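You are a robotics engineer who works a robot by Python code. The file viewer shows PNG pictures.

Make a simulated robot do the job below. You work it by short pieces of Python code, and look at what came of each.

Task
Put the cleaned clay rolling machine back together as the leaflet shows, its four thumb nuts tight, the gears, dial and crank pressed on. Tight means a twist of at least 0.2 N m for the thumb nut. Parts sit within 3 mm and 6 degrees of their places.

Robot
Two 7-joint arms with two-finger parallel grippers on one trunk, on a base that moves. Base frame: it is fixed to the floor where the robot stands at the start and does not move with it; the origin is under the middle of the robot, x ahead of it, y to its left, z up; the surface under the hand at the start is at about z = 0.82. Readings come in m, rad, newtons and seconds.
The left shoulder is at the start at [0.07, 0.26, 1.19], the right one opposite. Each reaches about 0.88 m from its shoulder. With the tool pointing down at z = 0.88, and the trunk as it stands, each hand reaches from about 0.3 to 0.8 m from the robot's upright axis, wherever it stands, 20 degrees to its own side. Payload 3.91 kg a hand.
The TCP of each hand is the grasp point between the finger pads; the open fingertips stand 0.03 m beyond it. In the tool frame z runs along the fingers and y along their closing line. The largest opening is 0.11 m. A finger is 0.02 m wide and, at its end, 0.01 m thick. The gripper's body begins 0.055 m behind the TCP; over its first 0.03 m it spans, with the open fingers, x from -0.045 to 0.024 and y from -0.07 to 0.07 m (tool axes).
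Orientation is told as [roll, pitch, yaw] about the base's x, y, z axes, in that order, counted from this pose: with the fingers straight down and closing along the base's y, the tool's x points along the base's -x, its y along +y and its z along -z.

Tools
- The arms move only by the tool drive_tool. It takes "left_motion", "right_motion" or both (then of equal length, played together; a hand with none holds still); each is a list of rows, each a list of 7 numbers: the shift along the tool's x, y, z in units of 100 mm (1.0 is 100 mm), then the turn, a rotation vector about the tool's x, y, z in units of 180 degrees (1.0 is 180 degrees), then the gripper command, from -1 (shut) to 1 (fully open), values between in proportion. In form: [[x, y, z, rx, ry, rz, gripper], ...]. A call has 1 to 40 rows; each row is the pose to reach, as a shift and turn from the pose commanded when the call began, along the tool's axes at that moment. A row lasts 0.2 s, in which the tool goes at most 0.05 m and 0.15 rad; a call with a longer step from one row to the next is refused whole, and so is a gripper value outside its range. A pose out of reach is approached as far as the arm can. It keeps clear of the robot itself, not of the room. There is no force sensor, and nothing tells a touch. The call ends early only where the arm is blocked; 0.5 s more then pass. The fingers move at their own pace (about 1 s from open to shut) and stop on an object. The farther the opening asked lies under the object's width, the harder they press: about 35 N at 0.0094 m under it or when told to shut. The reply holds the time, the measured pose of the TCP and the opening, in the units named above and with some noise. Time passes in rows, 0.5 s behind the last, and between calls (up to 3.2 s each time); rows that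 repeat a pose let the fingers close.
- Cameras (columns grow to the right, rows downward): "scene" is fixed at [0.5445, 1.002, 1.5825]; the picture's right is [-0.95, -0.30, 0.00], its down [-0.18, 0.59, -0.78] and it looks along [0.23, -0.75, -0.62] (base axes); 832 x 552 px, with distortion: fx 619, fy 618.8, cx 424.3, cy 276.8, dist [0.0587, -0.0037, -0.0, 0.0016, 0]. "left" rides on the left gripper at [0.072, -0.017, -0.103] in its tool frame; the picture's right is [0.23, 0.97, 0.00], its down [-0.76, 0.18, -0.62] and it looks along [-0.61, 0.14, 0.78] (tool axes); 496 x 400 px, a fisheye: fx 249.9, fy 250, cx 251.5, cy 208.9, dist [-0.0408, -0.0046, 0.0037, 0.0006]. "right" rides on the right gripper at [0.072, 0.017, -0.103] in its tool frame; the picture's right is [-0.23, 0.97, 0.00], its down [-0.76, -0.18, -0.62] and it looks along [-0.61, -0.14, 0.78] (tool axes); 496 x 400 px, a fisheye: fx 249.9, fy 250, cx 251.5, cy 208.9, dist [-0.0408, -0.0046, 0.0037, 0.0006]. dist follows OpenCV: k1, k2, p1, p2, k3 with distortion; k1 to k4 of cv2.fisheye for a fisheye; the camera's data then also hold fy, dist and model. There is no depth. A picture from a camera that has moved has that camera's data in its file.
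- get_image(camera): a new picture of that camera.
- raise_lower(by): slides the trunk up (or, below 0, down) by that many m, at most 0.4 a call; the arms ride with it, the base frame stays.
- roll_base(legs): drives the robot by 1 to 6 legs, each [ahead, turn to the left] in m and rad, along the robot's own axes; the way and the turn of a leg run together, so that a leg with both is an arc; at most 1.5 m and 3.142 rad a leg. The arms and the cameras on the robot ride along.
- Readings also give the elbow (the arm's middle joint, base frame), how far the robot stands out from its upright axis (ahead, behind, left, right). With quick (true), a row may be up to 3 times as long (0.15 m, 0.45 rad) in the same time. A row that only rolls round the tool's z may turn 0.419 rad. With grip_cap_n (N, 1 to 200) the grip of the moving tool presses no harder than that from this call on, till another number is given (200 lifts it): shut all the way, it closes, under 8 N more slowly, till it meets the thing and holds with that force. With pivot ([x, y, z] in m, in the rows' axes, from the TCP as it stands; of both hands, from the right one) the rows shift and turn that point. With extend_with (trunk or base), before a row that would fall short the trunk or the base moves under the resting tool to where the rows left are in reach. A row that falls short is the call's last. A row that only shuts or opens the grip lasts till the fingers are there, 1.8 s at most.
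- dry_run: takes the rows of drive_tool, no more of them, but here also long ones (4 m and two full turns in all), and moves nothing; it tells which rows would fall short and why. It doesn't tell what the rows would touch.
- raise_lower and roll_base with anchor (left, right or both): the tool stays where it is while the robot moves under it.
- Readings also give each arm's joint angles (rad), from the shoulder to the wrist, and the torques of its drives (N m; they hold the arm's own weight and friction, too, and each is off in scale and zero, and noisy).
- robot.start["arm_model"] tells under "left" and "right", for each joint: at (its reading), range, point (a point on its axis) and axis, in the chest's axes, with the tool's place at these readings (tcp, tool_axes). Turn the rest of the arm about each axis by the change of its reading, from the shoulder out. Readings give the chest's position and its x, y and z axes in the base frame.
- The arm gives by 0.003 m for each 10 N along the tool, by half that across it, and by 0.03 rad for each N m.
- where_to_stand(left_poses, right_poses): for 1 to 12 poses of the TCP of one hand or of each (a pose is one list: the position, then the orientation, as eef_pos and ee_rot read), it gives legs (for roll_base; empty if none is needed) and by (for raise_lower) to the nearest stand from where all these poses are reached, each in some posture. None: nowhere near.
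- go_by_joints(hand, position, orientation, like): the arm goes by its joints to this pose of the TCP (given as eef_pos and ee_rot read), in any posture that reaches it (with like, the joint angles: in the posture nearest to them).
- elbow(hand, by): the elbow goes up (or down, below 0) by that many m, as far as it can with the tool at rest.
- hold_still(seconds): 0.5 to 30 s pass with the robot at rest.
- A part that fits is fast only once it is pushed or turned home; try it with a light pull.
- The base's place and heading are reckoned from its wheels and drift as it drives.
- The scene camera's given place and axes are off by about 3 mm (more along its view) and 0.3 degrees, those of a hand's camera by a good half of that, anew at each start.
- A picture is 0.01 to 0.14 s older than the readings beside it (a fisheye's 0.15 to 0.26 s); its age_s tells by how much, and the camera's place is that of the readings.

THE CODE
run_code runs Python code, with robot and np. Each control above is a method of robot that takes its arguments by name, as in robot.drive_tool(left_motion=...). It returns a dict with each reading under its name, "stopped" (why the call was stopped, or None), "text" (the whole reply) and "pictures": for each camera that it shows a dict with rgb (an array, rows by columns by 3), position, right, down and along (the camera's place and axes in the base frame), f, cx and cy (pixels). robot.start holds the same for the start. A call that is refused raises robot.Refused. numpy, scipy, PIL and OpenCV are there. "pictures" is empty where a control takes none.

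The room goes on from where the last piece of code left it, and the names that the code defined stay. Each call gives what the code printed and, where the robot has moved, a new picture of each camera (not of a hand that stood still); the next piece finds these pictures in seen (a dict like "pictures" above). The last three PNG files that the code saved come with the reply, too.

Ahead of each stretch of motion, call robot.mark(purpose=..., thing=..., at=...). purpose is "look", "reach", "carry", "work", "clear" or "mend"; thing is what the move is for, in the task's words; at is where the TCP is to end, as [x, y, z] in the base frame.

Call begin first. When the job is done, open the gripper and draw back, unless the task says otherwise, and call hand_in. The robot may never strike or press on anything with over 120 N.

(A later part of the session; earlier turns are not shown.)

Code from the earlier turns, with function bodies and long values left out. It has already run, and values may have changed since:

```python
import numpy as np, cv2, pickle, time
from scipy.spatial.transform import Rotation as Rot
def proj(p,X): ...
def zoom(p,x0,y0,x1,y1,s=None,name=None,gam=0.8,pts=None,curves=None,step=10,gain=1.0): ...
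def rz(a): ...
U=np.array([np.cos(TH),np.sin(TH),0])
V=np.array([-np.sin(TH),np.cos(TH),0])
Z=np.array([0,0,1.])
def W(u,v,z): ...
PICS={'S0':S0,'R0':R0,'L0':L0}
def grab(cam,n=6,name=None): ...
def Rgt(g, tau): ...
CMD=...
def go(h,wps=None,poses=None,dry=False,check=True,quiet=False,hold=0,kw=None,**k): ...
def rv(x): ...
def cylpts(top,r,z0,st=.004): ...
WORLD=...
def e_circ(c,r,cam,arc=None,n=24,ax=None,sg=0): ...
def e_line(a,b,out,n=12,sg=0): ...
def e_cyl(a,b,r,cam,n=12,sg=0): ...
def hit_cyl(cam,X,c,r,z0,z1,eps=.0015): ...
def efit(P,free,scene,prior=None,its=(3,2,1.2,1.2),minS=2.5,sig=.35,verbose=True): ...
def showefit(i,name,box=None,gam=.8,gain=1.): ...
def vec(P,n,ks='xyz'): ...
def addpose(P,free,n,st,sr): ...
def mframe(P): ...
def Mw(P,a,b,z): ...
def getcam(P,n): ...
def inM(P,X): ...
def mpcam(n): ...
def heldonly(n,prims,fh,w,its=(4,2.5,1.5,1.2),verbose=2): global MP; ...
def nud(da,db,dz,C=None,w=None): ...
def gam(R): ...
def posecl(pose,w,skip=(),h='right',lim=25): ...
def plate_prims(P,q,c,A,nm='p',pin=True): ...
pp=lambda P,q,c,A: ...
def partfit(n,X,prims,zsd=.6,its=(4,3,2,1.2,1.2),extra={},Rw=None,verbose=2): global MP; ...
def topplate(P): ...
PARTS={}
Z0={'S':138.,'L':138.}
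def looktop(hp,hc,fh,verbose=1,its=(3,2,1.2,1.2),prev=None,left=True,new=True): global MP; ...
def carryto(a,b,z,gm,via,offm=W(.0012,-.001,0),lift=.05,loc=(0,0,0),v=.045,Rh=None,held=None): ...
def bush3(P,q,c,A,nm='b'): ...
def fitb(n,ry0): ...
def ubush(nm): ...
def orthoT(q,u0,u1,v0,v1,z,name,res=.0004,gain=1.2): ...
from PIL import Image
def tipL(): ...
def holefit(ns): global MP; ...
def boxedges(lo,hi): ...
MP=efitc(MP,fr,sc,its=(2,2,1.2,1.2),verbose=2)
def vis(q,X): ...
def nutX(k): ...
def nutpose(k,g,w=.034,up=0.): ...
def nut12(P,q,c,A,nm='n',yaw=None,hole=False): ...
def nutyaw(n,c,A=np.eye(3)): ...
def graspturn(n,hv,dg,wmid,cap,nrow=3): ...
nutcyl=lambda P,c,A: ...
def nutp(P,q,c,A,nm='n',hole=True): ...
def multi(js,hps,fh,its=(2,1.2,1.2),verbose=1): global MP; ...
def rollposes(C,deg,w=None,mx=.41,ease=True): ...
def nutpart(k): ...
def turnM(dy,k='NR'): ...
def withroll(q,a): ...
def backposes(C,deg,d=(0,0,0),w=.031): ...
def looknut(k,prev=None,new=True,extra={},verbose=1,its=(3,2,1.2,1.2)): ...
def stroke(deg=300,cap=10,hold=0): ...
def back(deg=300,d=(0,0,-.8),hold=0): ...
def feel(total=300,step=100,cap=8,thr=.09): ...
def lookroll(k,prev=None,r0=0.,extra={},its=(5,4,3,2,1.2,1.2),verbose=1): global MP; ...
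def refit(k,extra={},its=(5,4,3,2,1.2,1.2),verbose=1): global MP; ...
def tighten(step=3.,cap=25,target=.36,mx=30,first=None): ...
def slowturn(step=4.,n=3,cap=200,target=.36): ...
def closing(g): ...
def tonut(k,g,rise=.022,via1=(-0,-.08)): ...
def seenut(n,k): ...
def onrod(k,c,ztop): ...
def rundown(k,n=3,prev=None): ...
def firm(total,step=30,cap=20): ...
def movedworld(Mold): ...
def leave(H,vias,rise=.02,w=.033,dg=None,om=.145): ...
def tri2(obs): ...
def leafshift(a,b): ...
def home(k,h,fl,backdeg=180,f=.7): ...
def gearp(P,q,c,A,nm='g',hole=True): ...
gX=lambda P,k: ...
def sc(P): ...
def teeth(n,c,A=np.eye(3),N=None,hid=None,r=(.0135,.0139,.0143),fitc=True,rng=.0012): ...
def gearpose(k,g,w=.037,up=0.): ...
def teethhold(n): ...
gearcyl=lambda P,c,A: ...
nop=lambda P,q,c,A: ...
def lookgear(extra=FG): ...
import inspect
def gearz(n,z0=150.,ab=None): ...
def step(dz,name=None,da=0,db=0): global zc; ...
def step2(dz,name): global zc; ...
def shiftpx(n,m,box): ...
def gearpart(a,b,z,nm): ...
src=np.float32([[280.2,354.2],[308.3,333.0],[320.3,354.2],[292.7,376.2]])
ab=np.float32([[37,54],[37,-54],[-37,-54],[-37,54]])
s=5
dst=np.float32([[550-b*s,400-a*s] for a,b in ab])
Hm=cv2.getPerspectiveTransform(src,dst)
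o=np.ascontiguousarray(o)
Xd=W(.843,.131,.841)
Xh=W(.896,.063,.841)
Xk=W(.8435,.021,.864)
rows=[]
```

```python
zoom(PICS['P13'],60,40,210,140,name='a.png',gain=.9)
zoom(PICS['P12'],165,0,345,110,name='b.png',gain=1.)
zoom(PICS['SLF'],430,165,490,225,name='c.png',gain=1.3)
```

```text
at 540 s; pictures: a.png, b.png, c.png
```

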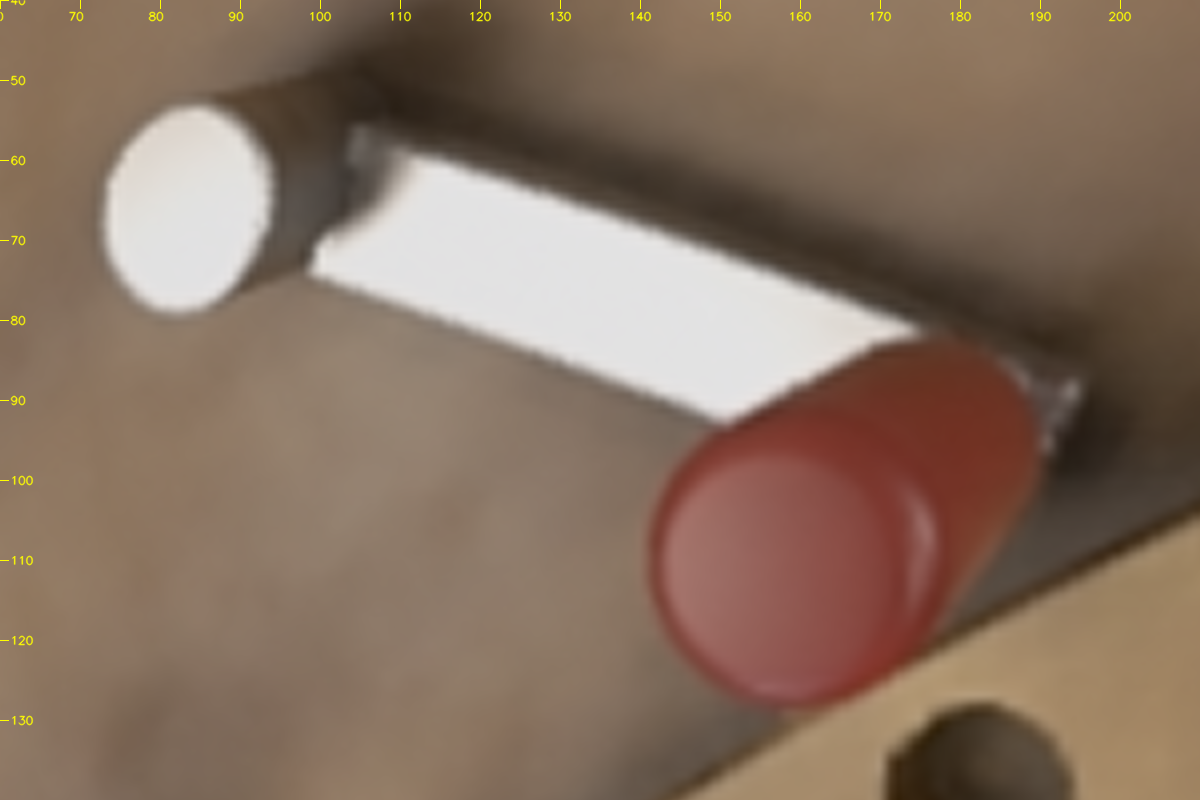

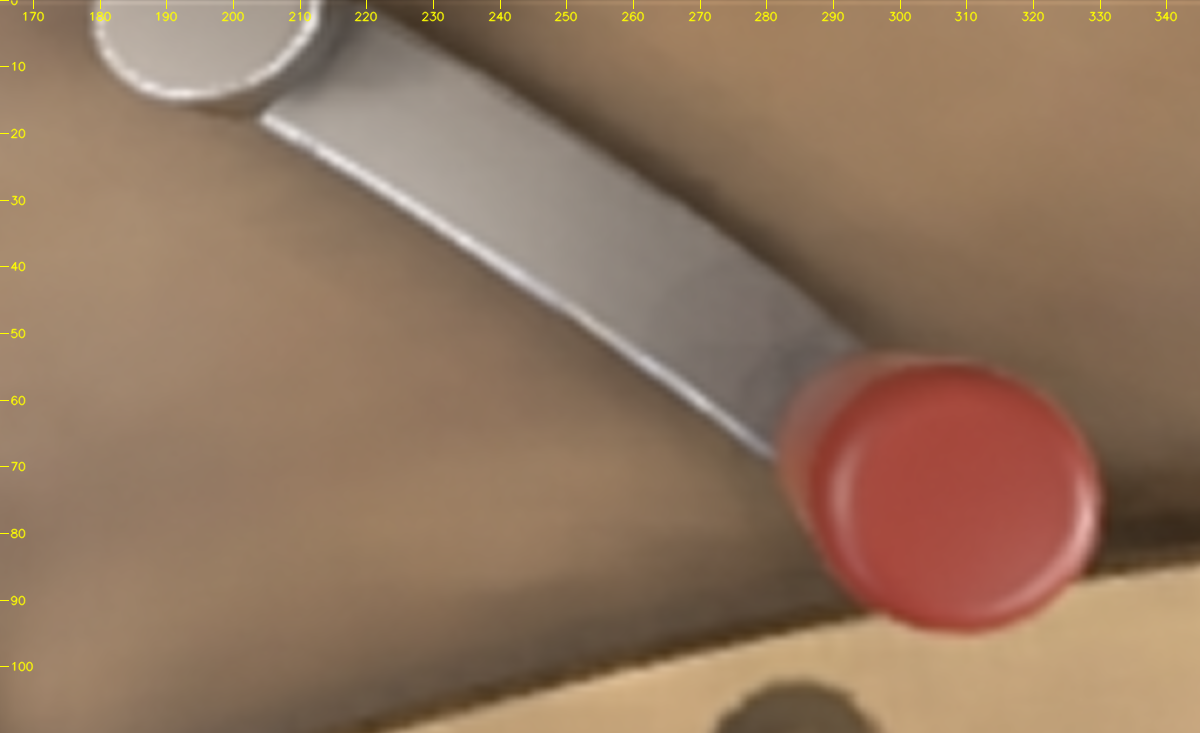

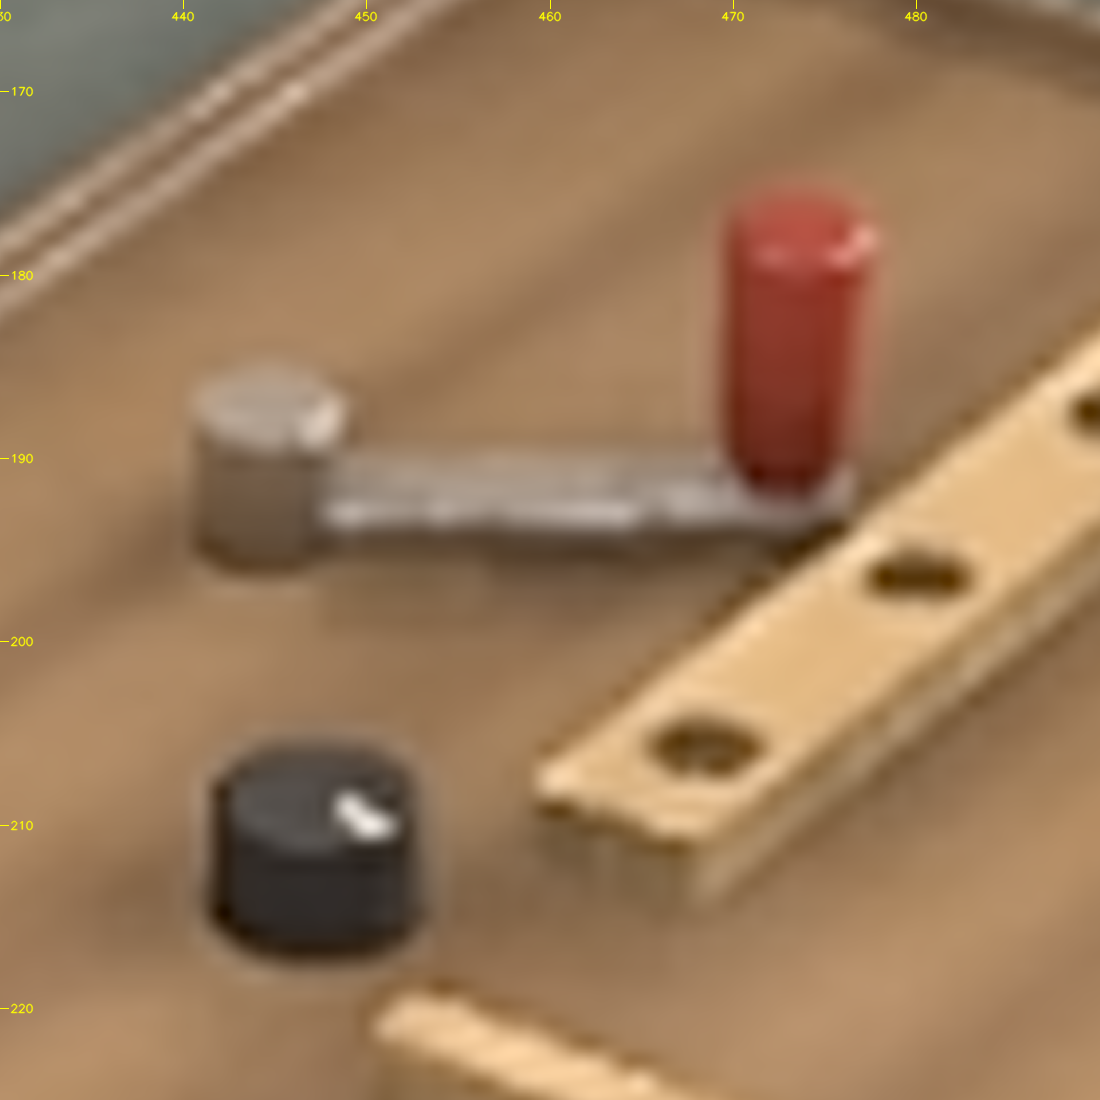

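```python
MP.update(dR=12.3,dRb=12.3,dH=16.7,Du=843.,Dv=131.,Dz=841.,Dyaw=np.radians(170)*1e3,dm0=2.5,dm1=11.,dmw=1.1,
          cR=9.2,cH=18.,caw=7.,caz=13.,caL=74.,ckx=66.5,ckR=9.6,ckz=24.,Cu=896.,Cv=62.,Cz=842.,Cyaw=np.arctan2(-41.5,-52.5)*1e3,Crx=0.,Cry=0.)
AT=np.column_stack([U,V,Z])
def dialp(P,q,c,A,nm='d',mark=True):
    cam=q['position']; z=A[:,2]*1e-3; h=(cam-c)@A[:,2]; pr={}; w=lambda x,y,zz=0:c+A@np.array([x,y,zz])*1e-3
    if h>.02:
        pr[nm+'top']=e_circ(c,P['dR']*1e-3,cam,None,40,A); pr[nm+'bot']=e_circ(c-z*P['dH'],P['dRb']*1e-3,cam,[115,245],40,A)
        if mark and q['cam']!='scene':
            for s in (1,-1): pr[nm+'m%d'%s]=e_line(w(P['dm0']+1,s*P['dmw'],.2),w(P['dm1']-1,s*P['dmw'],.2),A[:,1]*s,8)
    pr[nm+'side']=e_cyl(c-z*2.5,c-z*(P['dH']-2.5),P['dRb']*1e-3,cam,5)
    return pr
def crankp(P,q,c,A,nm='c'):
    cam=q['position']; z=A[:,2]*1e-3; h=(cam-c)@A[:,2]; pr={}; w=lambda x,y,zz=0:c+A@np.array([x,y,zz])*1e-3
    if h>.02:
        pr[nm+'top']=e_circ(c,P['cR']*1e-3,cam,None,36,A)
        if q['cam']=='scene' or q.get('hubbot'): pr[nm+'bot']=e_circ(c-z*P['cH'],P['cR']*1e-3,cam,[125,235],36,A)
        for s in (1,-1): pr[nm+'a%d'%s]=e_line(w(14,s*P['caw'],-P['caz']),w(52,s*P['caw'],-P['caz']),A[:,1]*s+A[:,2],14)
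        pr[nm+'ktop']=e_circ(w(P['ckx'],0,P['ckz']-1),P['ckR']*1e-3,cam,[-100,100],36,A)
    pr[nm+'side']=e_cyl(c-z*2,c-z*(P['caz']-2),P['cR']*1e-3,cam,5)
    pr[nm+'kside']=e_cyl(w(P['ckx'],0,P['ckz']-4),w(P['ckx'],0,P['ckz']-16),P['ckR']*1e-3,cam,5)
    return pr
dpose=lambda P:(W(P['Du']*1e-3,P['Dv']*1e-3,P['Dz']*1e-3),AT@rz(P['Dyaw']*1e-3))
cpose=lambda P:(W(P['Cu']*1e-3,P['Cv']*1e-3,P['Cz']*1e-3),AT@rz(P['Cyaw']*1e-3)@rv(np.array([P['Crx'],P['Cry'],0])*1e-3))
VW=['P12','P12c','P13','P13c','P15','P15c','SLF']
def traysc(P):
    out=[]
    for n in VW:
        q=dict(getcam(P,n))
        if n=='SLF': q['cx']=q['cx']+P['tdx']; q['cy']=q['cy']+P['tdy']
        pr={**dialp(P,q,*dpose(P)),**crankp(P,q,*cpose(P))}; c,A=cpose(P); k=c+A@np.array([P['ckx'],0,P['ckz']])*1e-3
        def hid(nm,X,q=q,n=n):
            h=np.zeros(len(X),bool)
            if nm[:2]=='ca': h=hit_cyl(q['position'],X,k,.011,k[2]-.036,k[2]+.001)|hit_cyl(q['position'],X,c,.0105,c[2]-.012,c[2]+.001)
            if n!='SLF':
                uv=proj(q,X); h=h|(np.hypot(uv[:,0]-251.5,uv[:,1]-208.9)>262)|(uv[:,0]<3)|(uv[:,1]<3)
            return h
        out.append((q,pr,hid))
    return out
MP.update(tdx=0.,tdy=0.)
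fr=dict(dR=1,dRb=1,dH=1.5,Du=3,Dv=3,Dz=2,Dyaw=300,dmw=.5,cR=1,cH=2,caw=1.5,caz=2,ckx=3,ckR=1.5,ckz=4,Cu=4,Cv=4,Cz=3,Cyaw=80,Crx=10,Cry=30,tdx=1,tdy=1)
for n in VW[:-1]: addpose(MP,fr,n,.8,2.5)
MP=efit(MP,fr,traysc,its=(6,4,3,2,1.5,1.2),verbose=2)
showefit(2,'a.png',(40,40,220,200)); showefit(4,'b.png',(0,30,140,200)); showefit(0,'c.png',(90,0,345,160))
```

```text
dR=12.67(0.05) dRb=13.31(0.08) dH=16.60(0.17) Du=841.83(0.33) Dv=129.44(0.36) Dz=840.83(0.45) Dyaw=2883.31(9.82) dmw=1.16(0.06) cR=8.90(0.05) cH=20.04(0.57) caw=6.98(0.05) caz=12.81(0.23) ckx=67.03(0.25) ckR=9.61(0.06) ckz=24.04(0.47) Cu=896.13(0.36) Cv=61.54(0.35) Cz=844.36(0.48) Cyaw=-2491.62(1.90) Crx=3.20(2.76) Cry=-6.86(5.68) tdx=-0.33(0.17) tdy=0.15(0.20) P12.x=0.43(0.33) P12.rx=0.13(2.04) P12.y=-0.24(0.36) P12.ry=0.99(2.34) P12.z=-1.07(0.40) P12.rz=-0.09(1.41) P12c.x=0.54(0.33) P12c.rx=0.72(2.07) P12c.y=-0.07(0.36) P12c.ry=-0.32(2.34) P12c.z=0.90(0.39) P12c.rz=-0.07(1.44) P13.x=0.31(0.36) P13.rx=-0.94(1.80) P13.y=0.03(0.45) P13.ry=0.49(2.13) P13.z=0.06(0.46) P13.rz=-1.74(1.52) P13c.x=-0.37(0.35) P13c.rx=-2.98(1.74) P13c.y=-0.16(0.45) P13c.ry=5.21(2.10) P13c.z=1.55(0.44) P13c.rz=-3.09(1.51) P15.x=-1.26(0.37) P15.rx=-0.23(2.00) P15.y=0.32(0.49) P15.ry=1.33(2.30) P15.z=0.38(0.48) P15.rz=0.89(1.80) P15c.x=-0.97(0.37) P15c.rx=-0.73(1.98) P15c.y=1.27(0.49) P15c.ry=0.38(2.29) P15c.z=0.34(0.47) P15c.rz=-0.53(1.79)
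   dtop:40/-0.10/0.26 dbot:14/-0.12/0.12 dm1:8/-0.02/0.10 dm-1:8/0.15/0.15 dside:10/0.11/0.25 ctop:16/-0.04/0.09 ca1:14/-0.05/0.14 ca-1:14/0.07/0.14 cktop:20/0.03/0.10 cside:5/0.42/0.42 ckside:10/-0.16/0.24
   dtop:40/-0.15/0.25 dbot:14/-0.10/0.12 dm1:8/0.00/0.09 dm-1:8/0.20/0.20 dside:10/0.14/0.33 ctop:10/-0.03/0.09 ca1:12/0.16/0.16 ca-1:14/0.07/0.14 cktop:20/0.03/0.15 cside:5/0.34/0.34 ckside:10/-0.03/0.41
   dtop:40/0.00/0.13 dbot:14/0.12/0.15 dm1:8/-0.26/0.26 dm-1:8/-0.06/0.06 dside:10/0.15/0.21 ctop:31/0.27/0.27 ca1:1/-1.11/1.11 ca-1:12/-0.05/0.06 cktop:20/0.06/0.34 cside:10/0.02/0.23 ckside:10/0.14/0.26
   dtop:40/0.08/0.16 dbot:14/0.15/0.17 dm1:8/-0.29/0.29 dm-1:8/-0.02/0.02 dside:10/-0.01/0.21 ctop:33/0.19/0.19 ca1:1/-1.06/1.06 ca-1:12/-0.01/0.07 cktop:19/-0.14/0.21 cside:10/-0.01/0.08 ckside:10/0.20/0.27
   dtop:40/0.08/0.29 dbot:14/-0.14/0.14 dm1:8/0.22/0.22 dm-1:8/-0.08/0.08 dside:10/0.14/0.34 ctop:36/-0.21/0.21 ca1:14/-0.04/0.06 ca-1:14/0.01/0.09 cside:10/-0.07/0.15
   dtop:40/0.30/0.39 dbot:14/-0.13/0.18 dm1:8/0.06/0.11 dm-1:8/-0.13/0.13 dside:10/0.27/0.40 ctop:36/-0.15/0.15 ca1:13/-0.03/0.07 ca-1:14/0.08/0.09 cside:10/-0.16/0.18
   dtop:39/0.06/0.16 dbot:14/0.05/0.07 dside:10/0.24/0.24 ctop:36/-0.26/0.26 cbot:11/-0.04/0.04 ca1:14/-0.36/0.36 ca-1:14/0.31/0.31 cktop:20/-0.14/0.15 cside:9/-0.09/0.21 ckside:10/0.35/0.35
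at 540 s; pictures: a.png, b.png, c.png
```

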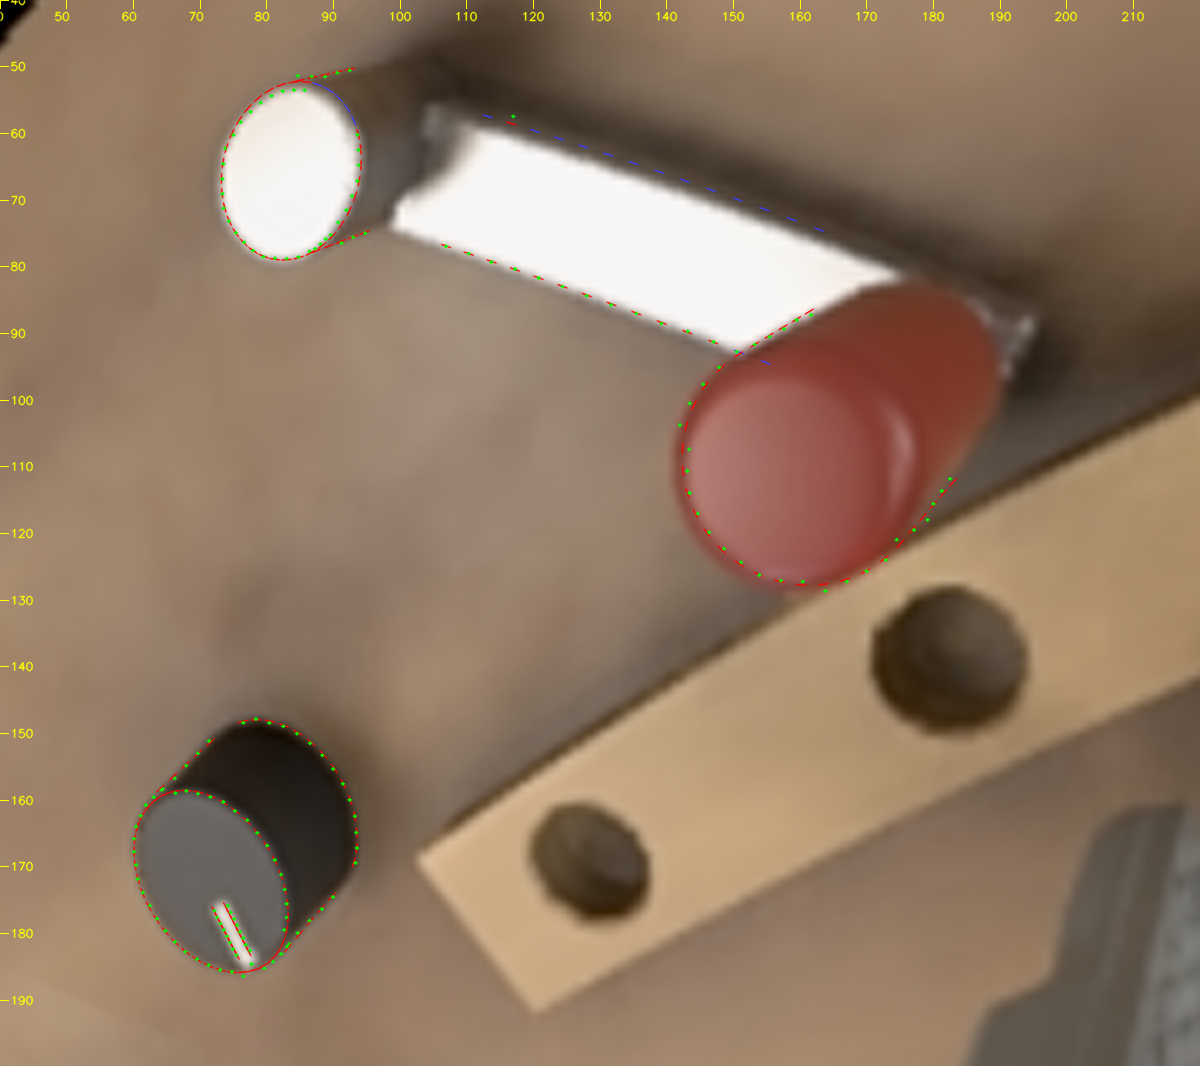

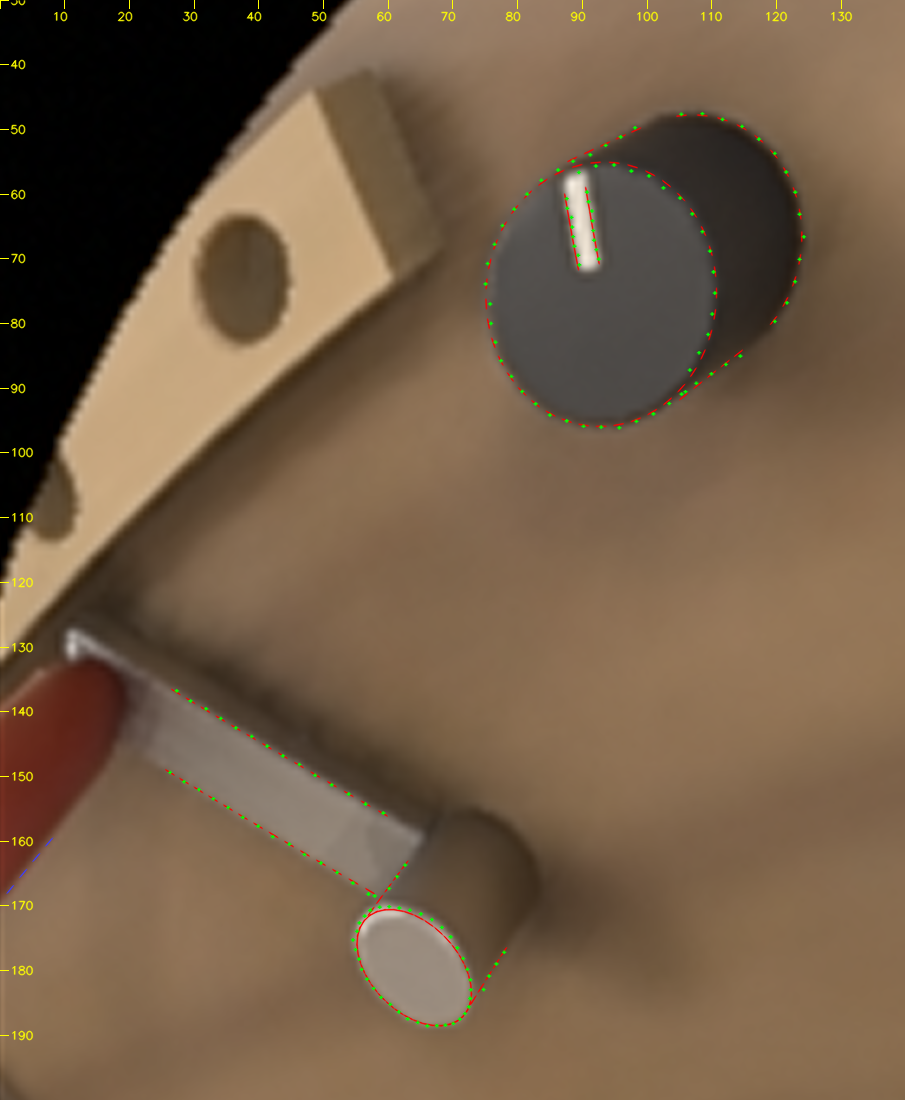

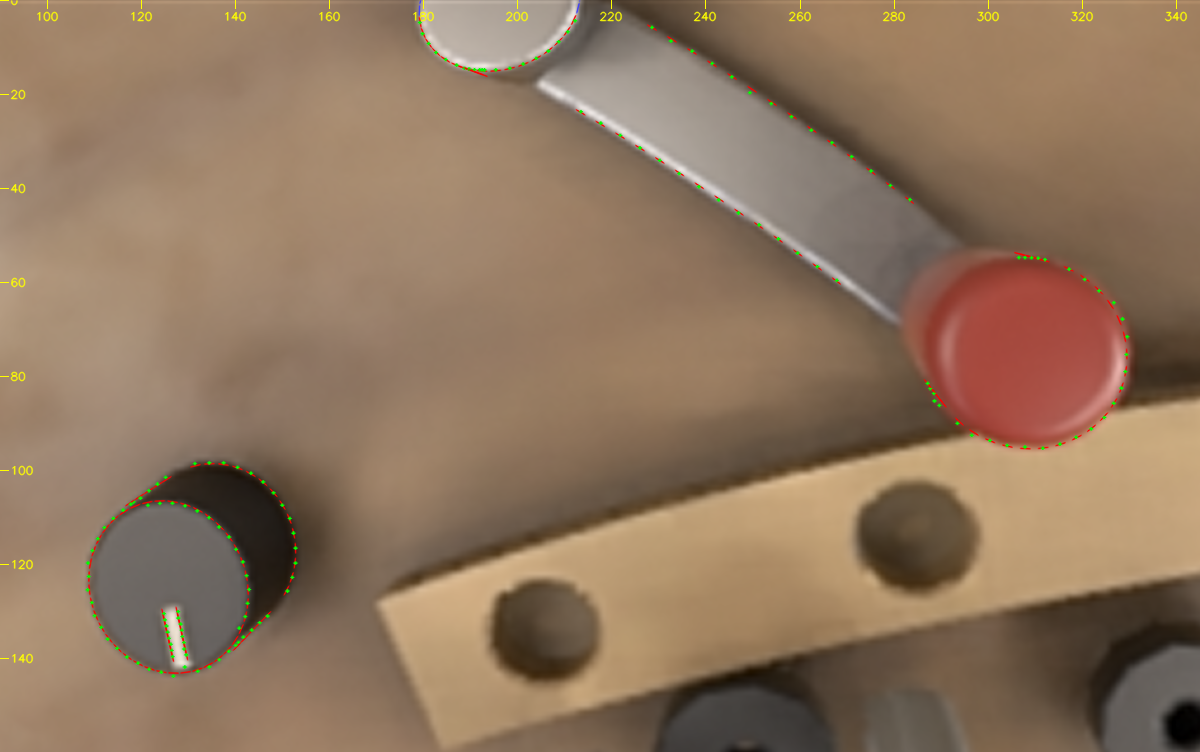

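```python
cW=Mw(MP,24.75,14.0,150.7); WORLD['gW']=cylpts(cW,.0135,cW[2]-.008); PARTS['gW']=gearpart(24.75,14.,150.7,'gW'); Z0['S']=150.9
cD,AD=dpose(MP); WORLD['dial']=cylpts(cD,.013,.8243)
cC,AC=cpose(MP)
def crankpts(c,A):
    k=c+A@np.array([MP['ckx'],0,MP['ckz']])*1e-3
    return np.concatenate([cylpts(c,.009,c[2]-.02),cylpts(k,.0097,k[2]-.036),[c+A@np.array([x,y,z])*1e-3 for x in np.arange(8,76,4) for y in (-7,7) for z in (-13,-19)]])
WORLD['crank']=crankpts(cC,AC)
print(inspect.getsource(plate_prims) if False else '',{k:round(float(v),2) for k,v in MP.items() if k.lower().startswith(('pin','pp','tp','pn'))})
DT=np.array([-.0006,-.0006,.020])
yawM=np.degrees(np.arctan2(mframe(MP)[1][:,0]@V,mframe(MP)[1][:,0]@U)); turn=yawM-np.degrees(MP['Dyaw']*1e-3); print(yawM,turn)
for gp in (190,197,204,212):
    R=Rgt(gp,0); Rq=Rgt(gp+turn,0)
    print(gp,posecl((cD-R@DT,R),.037),'|',posecl((Mw(MP,-25,0,152.6)-Rq@DT,Rq),.035))
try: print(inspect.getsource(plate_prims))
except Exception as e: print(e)
```

```text
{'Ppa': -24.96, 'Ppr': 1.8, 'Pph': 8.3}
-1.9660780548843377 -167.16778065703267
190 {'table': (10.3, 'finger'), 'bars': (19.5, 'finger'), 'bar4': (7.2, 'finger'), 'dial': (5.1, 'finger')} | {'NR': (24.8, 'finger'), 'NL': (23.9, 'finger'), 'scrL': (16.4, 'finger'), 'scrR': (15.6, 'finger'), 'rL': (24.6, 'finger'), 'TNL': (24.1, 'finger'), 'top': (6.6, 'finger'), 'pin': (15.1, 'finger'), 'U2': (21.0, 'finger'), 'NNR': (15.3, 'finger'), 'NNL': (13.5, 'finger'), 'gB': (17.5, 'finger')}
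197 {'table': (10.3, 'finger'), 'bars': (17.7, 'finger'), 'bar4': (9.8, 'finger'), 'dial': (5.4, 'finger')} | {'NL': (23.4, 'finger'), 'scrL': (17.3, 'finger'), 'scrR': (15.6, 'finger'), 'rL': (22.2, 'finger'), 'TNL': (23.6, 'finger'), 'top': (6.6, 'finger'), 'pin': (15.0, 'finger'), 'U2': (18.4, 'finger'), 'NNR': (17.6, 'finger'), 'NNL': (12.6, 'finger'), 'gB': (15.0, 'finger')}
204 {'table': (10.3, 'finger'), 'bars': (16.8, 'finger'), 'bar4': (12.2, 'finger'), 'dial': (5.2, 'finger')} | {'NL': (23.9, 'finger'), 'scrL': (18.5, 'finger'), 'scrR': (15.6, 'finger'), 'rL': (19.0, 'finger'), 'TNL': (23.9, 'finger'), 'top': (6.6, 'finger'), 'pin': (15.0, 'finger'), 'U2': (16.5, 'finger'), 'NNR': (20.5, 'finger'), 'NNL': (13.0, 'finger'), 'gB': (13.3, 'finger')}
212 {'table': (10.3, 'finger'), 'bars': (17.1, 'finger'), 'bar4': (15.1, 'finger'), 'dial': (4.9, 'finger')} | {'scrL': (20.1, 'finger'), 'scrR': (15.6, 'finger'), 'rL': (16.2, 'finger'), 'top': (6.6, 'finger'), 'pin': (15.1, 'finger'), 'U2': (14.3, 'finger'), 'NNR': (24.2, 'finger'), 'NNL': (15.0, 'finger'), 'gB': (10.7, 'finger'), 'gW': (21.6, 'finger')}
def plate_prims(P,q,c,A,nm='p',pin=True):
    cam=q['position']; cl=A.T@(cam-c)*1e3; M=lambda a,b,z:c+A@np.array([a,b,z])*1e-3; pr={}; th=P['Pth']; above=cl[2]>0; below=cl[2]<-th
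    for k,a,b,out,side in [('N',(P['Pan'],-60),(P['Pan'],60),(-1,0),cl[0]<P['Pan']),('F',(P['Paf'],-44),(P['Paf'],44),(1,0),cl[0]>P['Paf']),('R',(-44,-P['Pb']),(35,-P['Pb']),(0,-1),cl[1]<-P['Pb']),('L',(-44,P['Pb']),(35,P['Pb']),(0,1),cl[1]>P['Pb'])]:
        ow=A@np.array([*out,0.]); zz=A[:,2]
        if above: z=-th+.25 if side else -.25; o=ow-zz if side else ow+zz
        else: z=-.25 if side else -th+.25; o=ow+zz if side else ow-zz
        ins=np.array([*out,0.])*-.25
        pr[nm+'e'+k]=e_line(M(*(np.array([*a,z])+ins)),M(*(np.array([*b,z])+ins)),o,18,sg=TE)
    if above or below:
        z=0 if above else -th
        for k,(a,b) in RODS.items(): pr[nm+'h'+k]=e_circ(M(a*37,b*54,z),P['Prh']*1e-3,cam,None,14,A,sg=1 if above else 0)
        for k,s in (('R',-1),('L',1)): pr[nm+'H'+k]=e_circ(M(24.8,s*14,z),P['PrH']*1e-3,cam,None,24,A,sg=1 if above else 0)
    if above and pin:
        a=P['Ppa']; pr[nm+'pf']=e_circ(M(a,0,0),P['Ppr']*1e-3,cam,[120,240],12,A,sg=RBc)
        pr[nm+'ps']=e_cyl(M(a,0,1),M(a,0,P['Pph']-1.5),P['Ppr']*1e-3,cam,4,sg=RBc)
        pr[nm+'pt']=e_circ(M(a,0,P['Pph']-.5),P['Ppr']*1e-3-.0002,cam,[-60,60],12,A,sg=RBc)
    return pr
at 540 s; pictures: none, as the robot has not moved
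```

```python
Rp=Rgt(204,0); H=(cD-Rp@DT+Z*.008,Rp,.038)
Csave=CMD['right']; D=nud(0,0,-2.8); CMD['right']=D
print(np.round(inM(MP,H[0])))
ps,cl=leave(H,[((22,-75,204),.14),((-25,-260,130),.72)],rise=.028,w=.034,dg=None)
CMD['right']=Csave
go('right',poses=[D]+ps,hold=2,dry=True)
for p_ in ps: print(np.round(inM(MP,p_[0])),round(gam(p_[1])))
```

```text
[ -45. -346.   31.]
20 {'scrL': (17.6, 'finger', 0), 'scrR': (21.2, 'finger', 0), 'rS': (13.0, 'finger', 1), 'rL': (12.3, 'finger', 3), 'top': (8.2, 'finger', 0), 'pin': (21.0, 'finger', 0), 'U1': (8.3, 'finger', 0), 'U2': (16.1, 'finger', 0), 'NFL': (16.2, 'finger', 0), 'gB': (11.1, 'finger', 0), 'gW': (4.0, 'finger', 0), 'FR': (20.9, 'finger', 5), 'NFR': (19.3, 'finger', 5), 'bars': (15.3, 'finger', 18), 'dial': (5.7, 'finger', 19), 'bar4': (13.4, 'finger', 19), 'table': (18.3, 'finger', 19)} {'shelf': (25.4, 1, 3), 'qend': [1.59, 1.04, -2.56, 1.17, -0.64, 0.34, -1.26], 'ikerr': np.float64(0.0001)}
23 rows: every row is in reach
[ 25.  11. 175.] 90
[ 25.  11. 187.] 90
[ 24.  -1. 203.] 92
[ 23. -40. 204.] 99
[ 20. -76. 201.] 107
[  15. -102.  193.] 115
[  10. -124.  184.] 123
[   4. -147.  175.] 132
[  -2. -169.  166.] 140
[  -8. -192.  157.] 148
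[ -13. -214.  148.] 156
[ -19. -236.  139.] 164
[ -25. -259.  129.] 172
[ -31. -281.  114.] 180
[ -37. -302.   96.] 188
[ -42. -321.   82.] 195
[ -45. -335.   65.] -160
[ -46. -341.   49.] -158
[ -45. -344.   39.] -157
[ -45. -346.   31.] -156
at 540 s; pictures: scene
```

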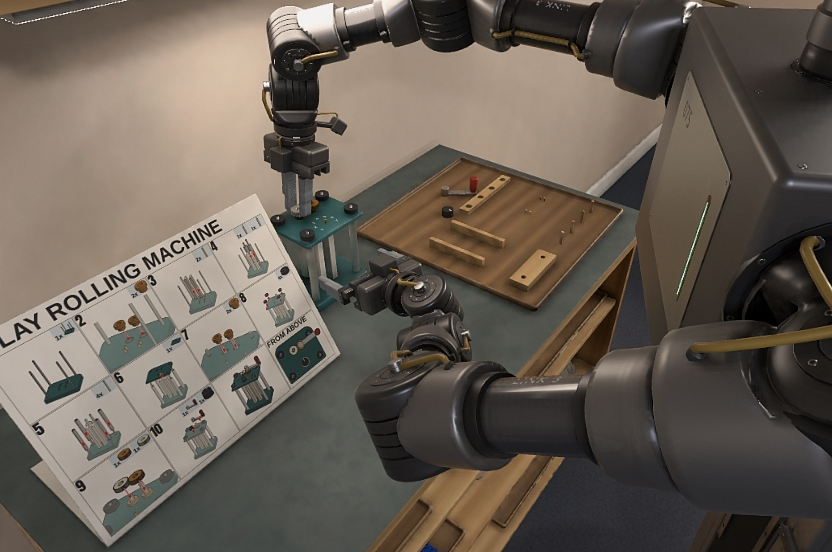

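```python
robot.mark(purpose='clear',thing='white gear',at=[float(x) for x in ps[0][0]])
go('right',poses=[D,ps[0]])
robot.mark(purpose='reach',thing='dial',at=[float(x) for x in H[0]])
go('right',poses=ps[1:],hold=2)
grab('right',5,'P16'); grab('scene',8,'SP16')
MP.update(h_rx=0.,h_ry=0.,h_rz=0.)
c=partfit('P16',cD,dialp,zsd=.6,extra={'Xyaw':50},Rw=AD)
showefit(0,'a.png',(190,110,310,220),gain=1.3)
zoom(PICS['SP16'],260,180,370,270,name='b.png')
```

```text
t 540.9 rows 2 stopped None TCP uvz [0.9249 0.483  1.0138] err mm uvz [-0.1 -0.8  0.9] rot mrad [ 0.6  0.9 -0.1] w 0.0343 q [1.646, 0.499, -2.037, 0.894, -1.155, 0.405, 0.913] tq [25.71, -1.53, 4.98, -1.98, -0.13, 0.27, -0.06] chest 1.319
t 545.4 rows 21 stopped None TCP uvz [0.8406 0.1292 0.8691] err mm uvz [-2.   0.1  0.3] rot mrad [ 4.5 -0.2 -0.9] w 0.0377 q [1.403, 1.117, -2.143, 1.112, -0.873, 0.234, -1.449] tq [16.1, 2.7, 4.93, -1.43, -0.28, 0.02, -0.03] chest 1.3202
Xx=-0.28(0.25) Xy=1.02(0.11) Xz=0.51(0.47) Xyaw=-5.37(18.17)
   dtop:40/0.05/0.26 dbot:14/-0.34/0.34 dm1:8/0.03/0.15 dm-1:8/0.02/0.06 dside:10/-0.35/0.35
[0.8412 0.1303 0.8413] [ 0.6971  0.6233 27.277 ]
at 545 s; pictures: scene, right, a.png, b.png
```

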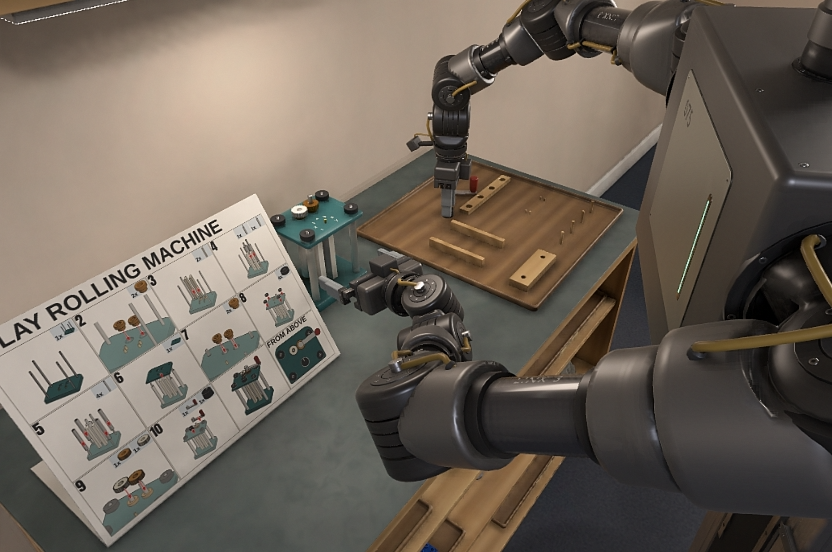

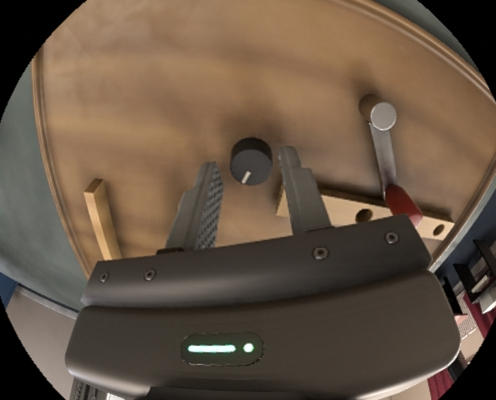

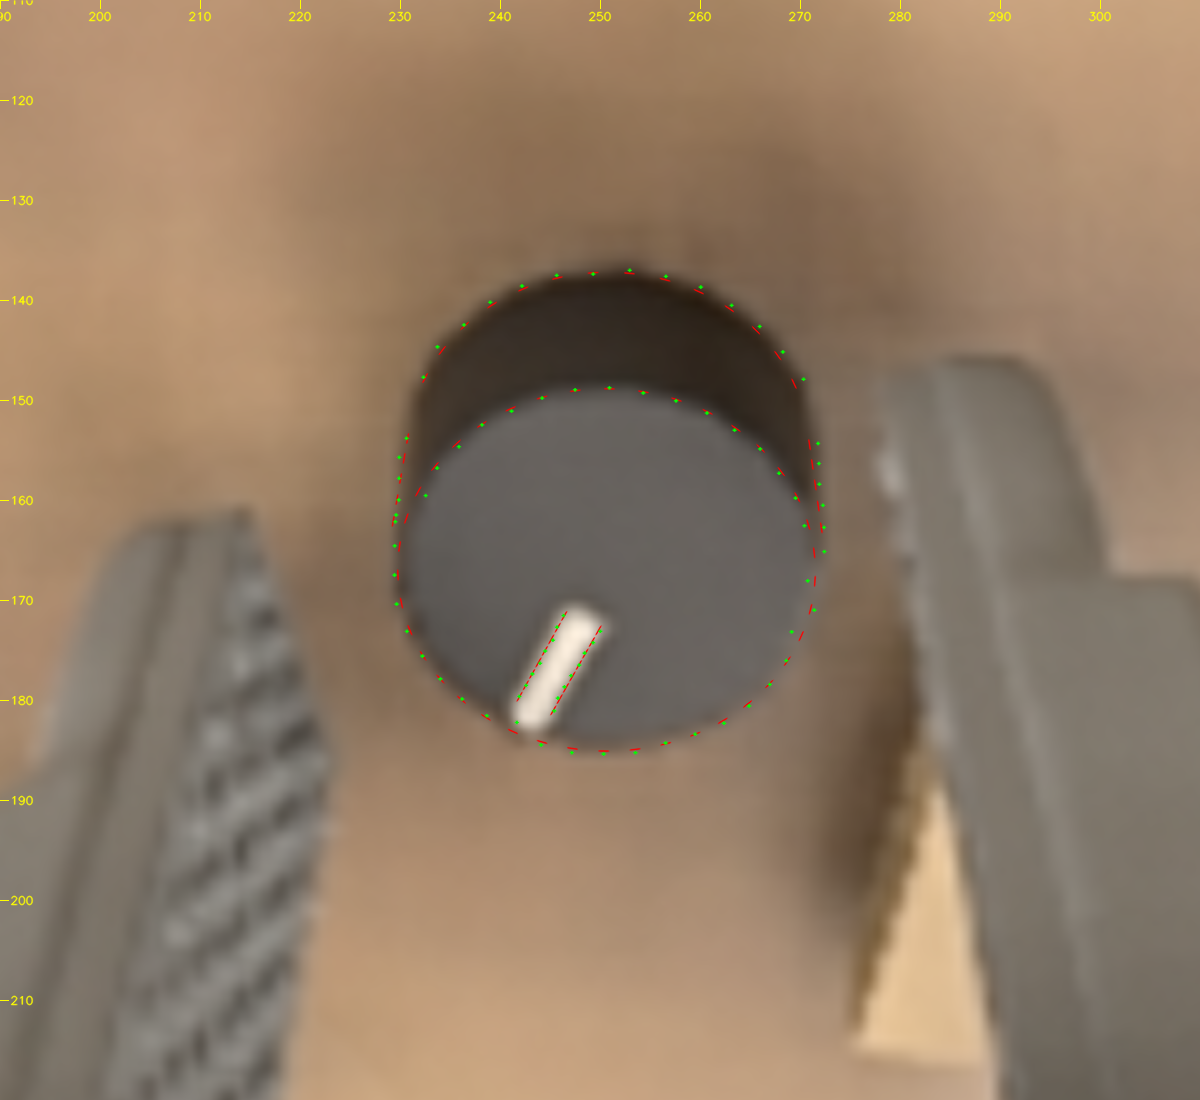

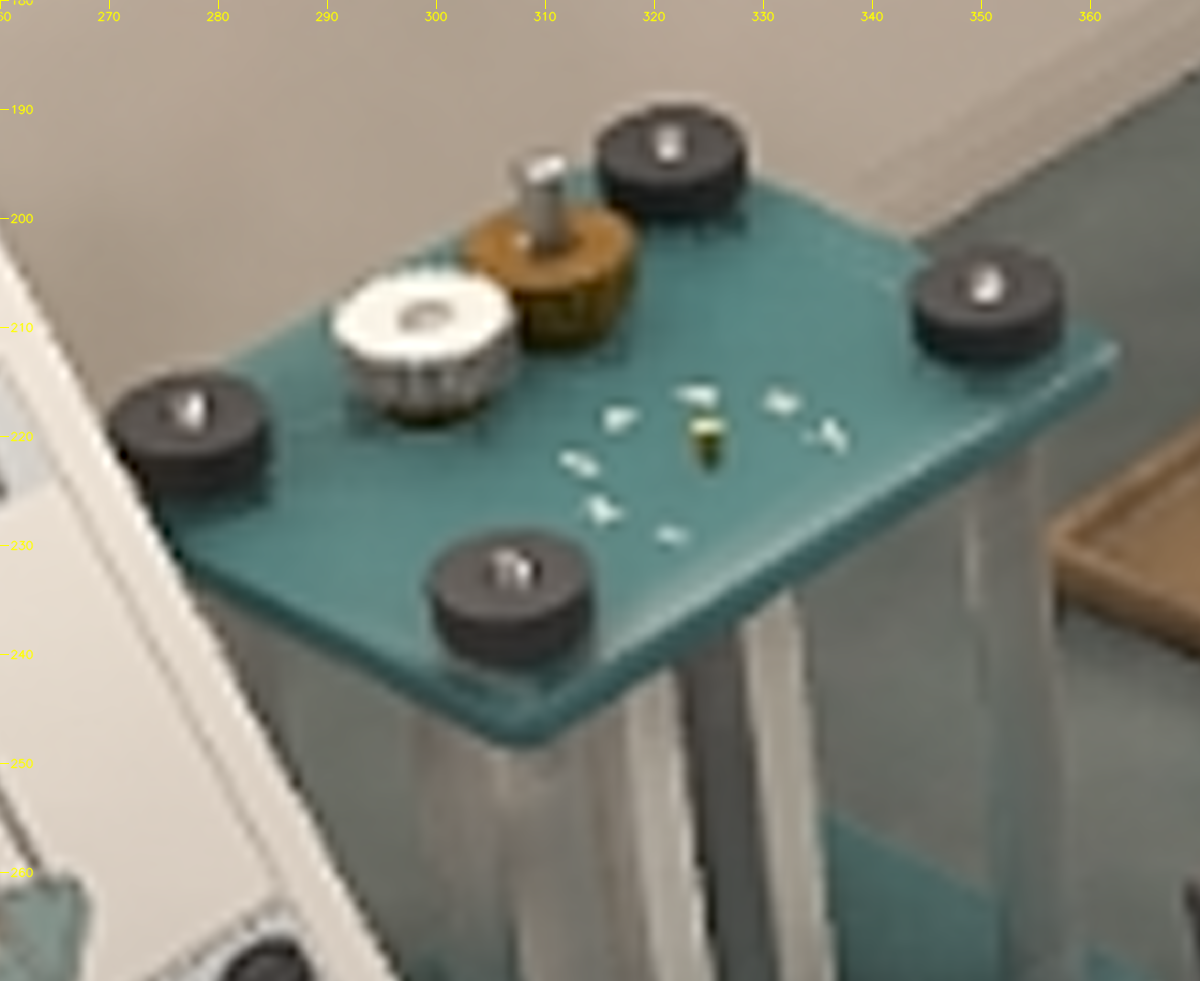

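```python
robot.mark(purpose='reach',thing='dial',at=[float(x) for x in CMD['right'][0]-Z*.0075])
hv=DT.copy(); hv[0]=-.0003
graspturn('P16',hv,0,.033,200,nrow=2)
c,A=heldonly('P16c',dialp,{'h_x':1,'h_y':1,'h_z':.7,'h_rx':10,'h_ry':10,'h_rz':80},.026)
showefit(0,'a.png',(190,110,310,220),gain=1.3)
```

```text
move [ 1.4 -0.7 -7.3] turn 0
t 546.8 rows 4 stopped None TCP uvz [0.8418 0.1273 0.8618] err mm uvz [-2.2 -1.1  0.3] rot mrad [ 4.5 -0.2 -0.9] w 0.0255 q [1.382, 1.101, -2.142, 1.082, -0.857, 0.248, -1.45] tq [15.72, 2.61, 4.51, -1.68, -0.21, 0.09, -0.07] chest 1.3202
h_x=-0.20(0.26) h_y=-0.44(0.14) h_z=20.33(0.48) h_rx=-4.42(8.44) h_ry=6.93(7.98) h_rz=-9.11(20.91)
   dtop:34/0.13/0.28 dbot:13/-0.13/0.13 dm1:8/0.04/0.04 dm-1:8/0.06/0.11 dside:5/0.73/0.73
[0.8414 0.1302 0.841 ] [-7.7652 -2.6971]
at 547 s; pictures: scene, right, a.png
```

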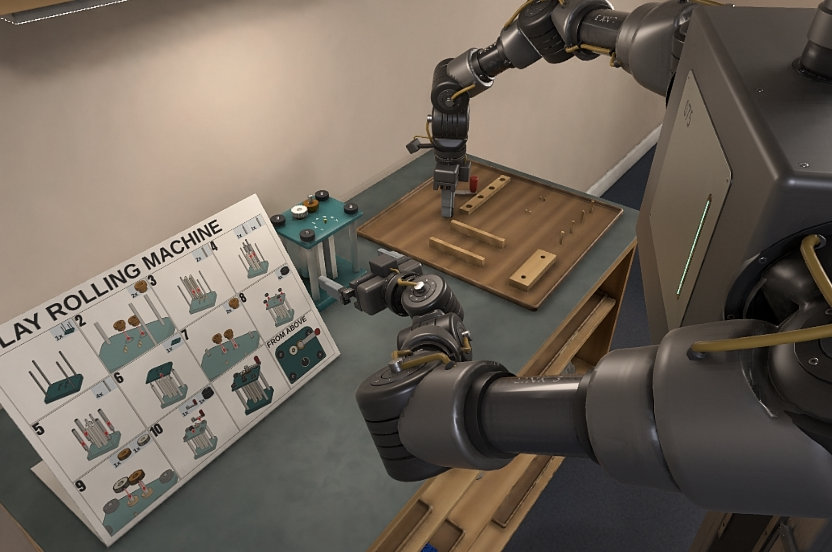

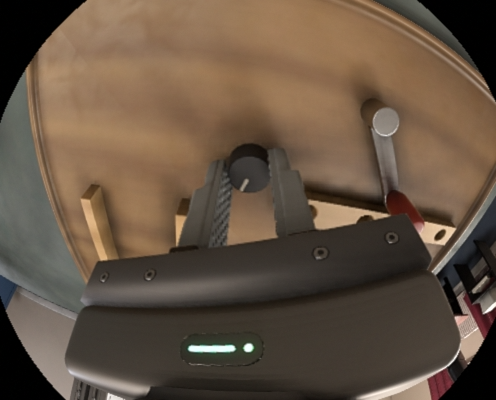

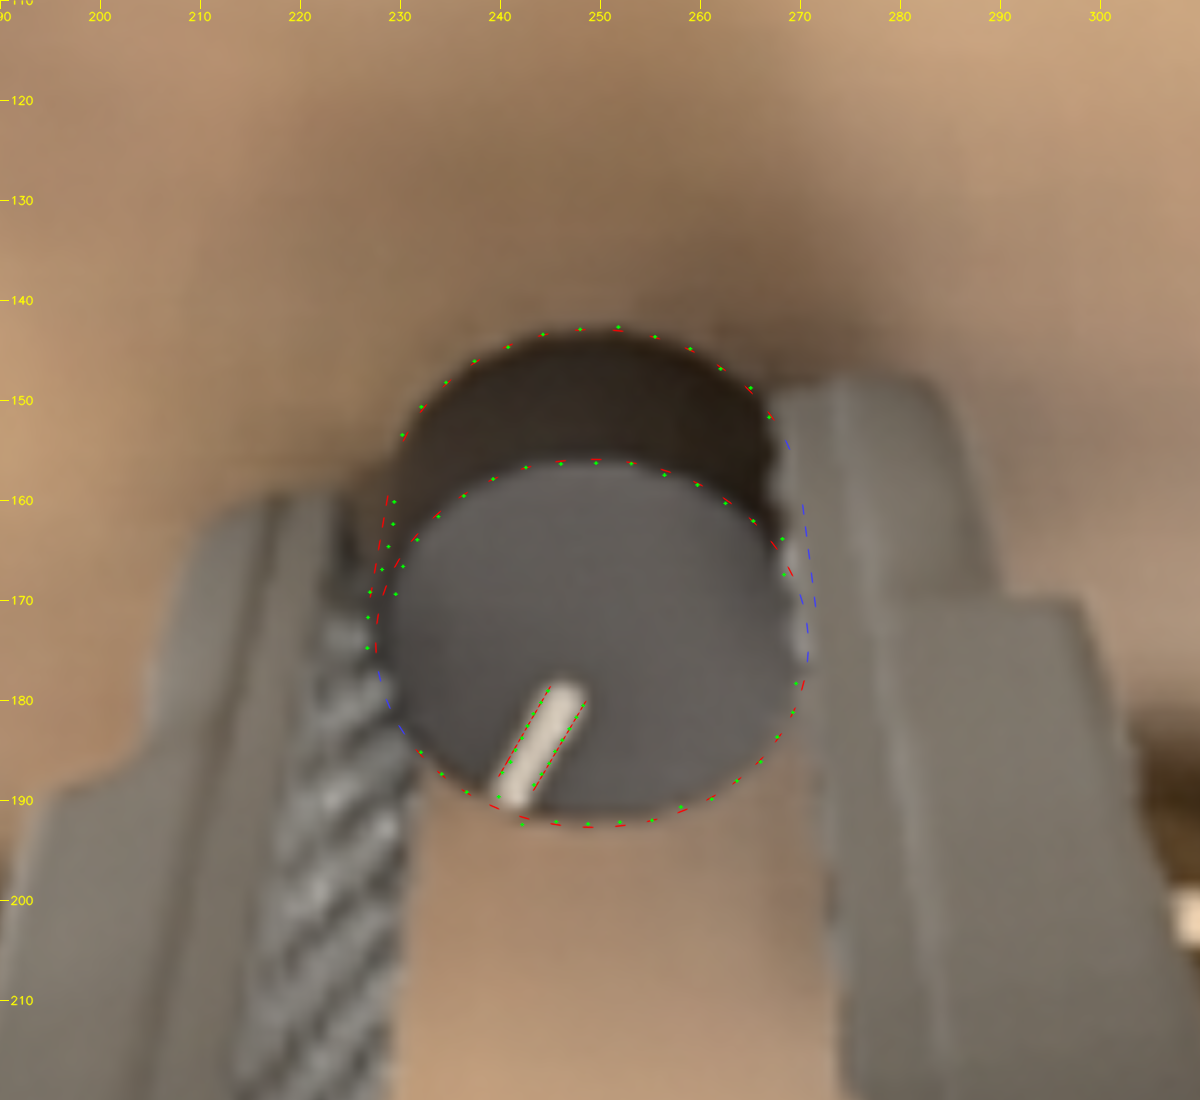

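```python
MP.update(h_rx=0.,h_ry=0.,h_rz=-5.); WORLD.pop('dial',None)
AM=mframe(MP)[1]; cP,AP=topplate(MP); pinM=inM(MP,cP+AP@np.array([MP['Ppa'],0,MP['Pph']])*1e-3); print(pinM, np.degrees(Rot.from_matrix(AM.T@AP).as_rotvec()))
hv=vec(MP,'h_')
ps=carryto(pinM[0],pinM[1],163.7,None,[((-5,-150,3),.68),((0,-70,16),.9),((0,-8,14),1)],offm=np.zeros(3),lift=.035,Rh=AM)
go('right',poses=ps,hold=2,dry=True)
for p_ in ps: print(np.round(inM(MP,p_[0]+p_[1]@hv)),round(gam(p_[1])))
```

```text
[-24.5617  -0.9225 144.0983] [ 0.      0.     -0.0546]
26 {'table': (14.0, 'finger', 0), 'bar4': (14.5, 'finger', 0), 'NNR': (19.7, 'finger', 20), 'NR': (18.6, 'finger', 21), 'pin': (9.6, 'finger', 25), 'top': (18.0, 'finger', 25), 'gB': (24.2, 'finger', 25)} {'shelf': (32.6, 1, 21), 'qend': [1.57, 0.58, -1.72, 1.14, -1.44, 0.06, 1.92], 'ikerr': np.float64(0.0001)}
28 rows: every row is in reach
[ -44. -347.   15.] -156
[ -44. -343.   40.] -158
[ -43. -331.   49.] 195
[ -42. -317.   58.] 187
[ -41. -304.   67.] 179
[ -40. -290.   75.] 171
[ -39. -276.   84.] 164
[ -38. -263.   93.] 156
[ -37. -249.  102.] 148
[ -36. -236.  111.] 140
[ -35. -222.  120.] 132
[ -34. -208.  129.] 124
[ -33. -195.  138.] 116
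[ -32. -181.  147.] 108
[ -31. -168.  155.] 101
[ -30. -153.  163.] 93
[ -29. -138.  168.] 85
[ -28. -121.  172.] 77
[ -27. -104.  174.] 69
[-25. -86. 177.] 61
[-25. -66. 179.] 53
[-25. -43. 179.] 47
[-25. -25. 178.] 42
[-25. -12. 178.] 38
[-25.  -5. 171.] 37
[-25.  -1. 164.] 37
at 547 s; pictures: scene
```

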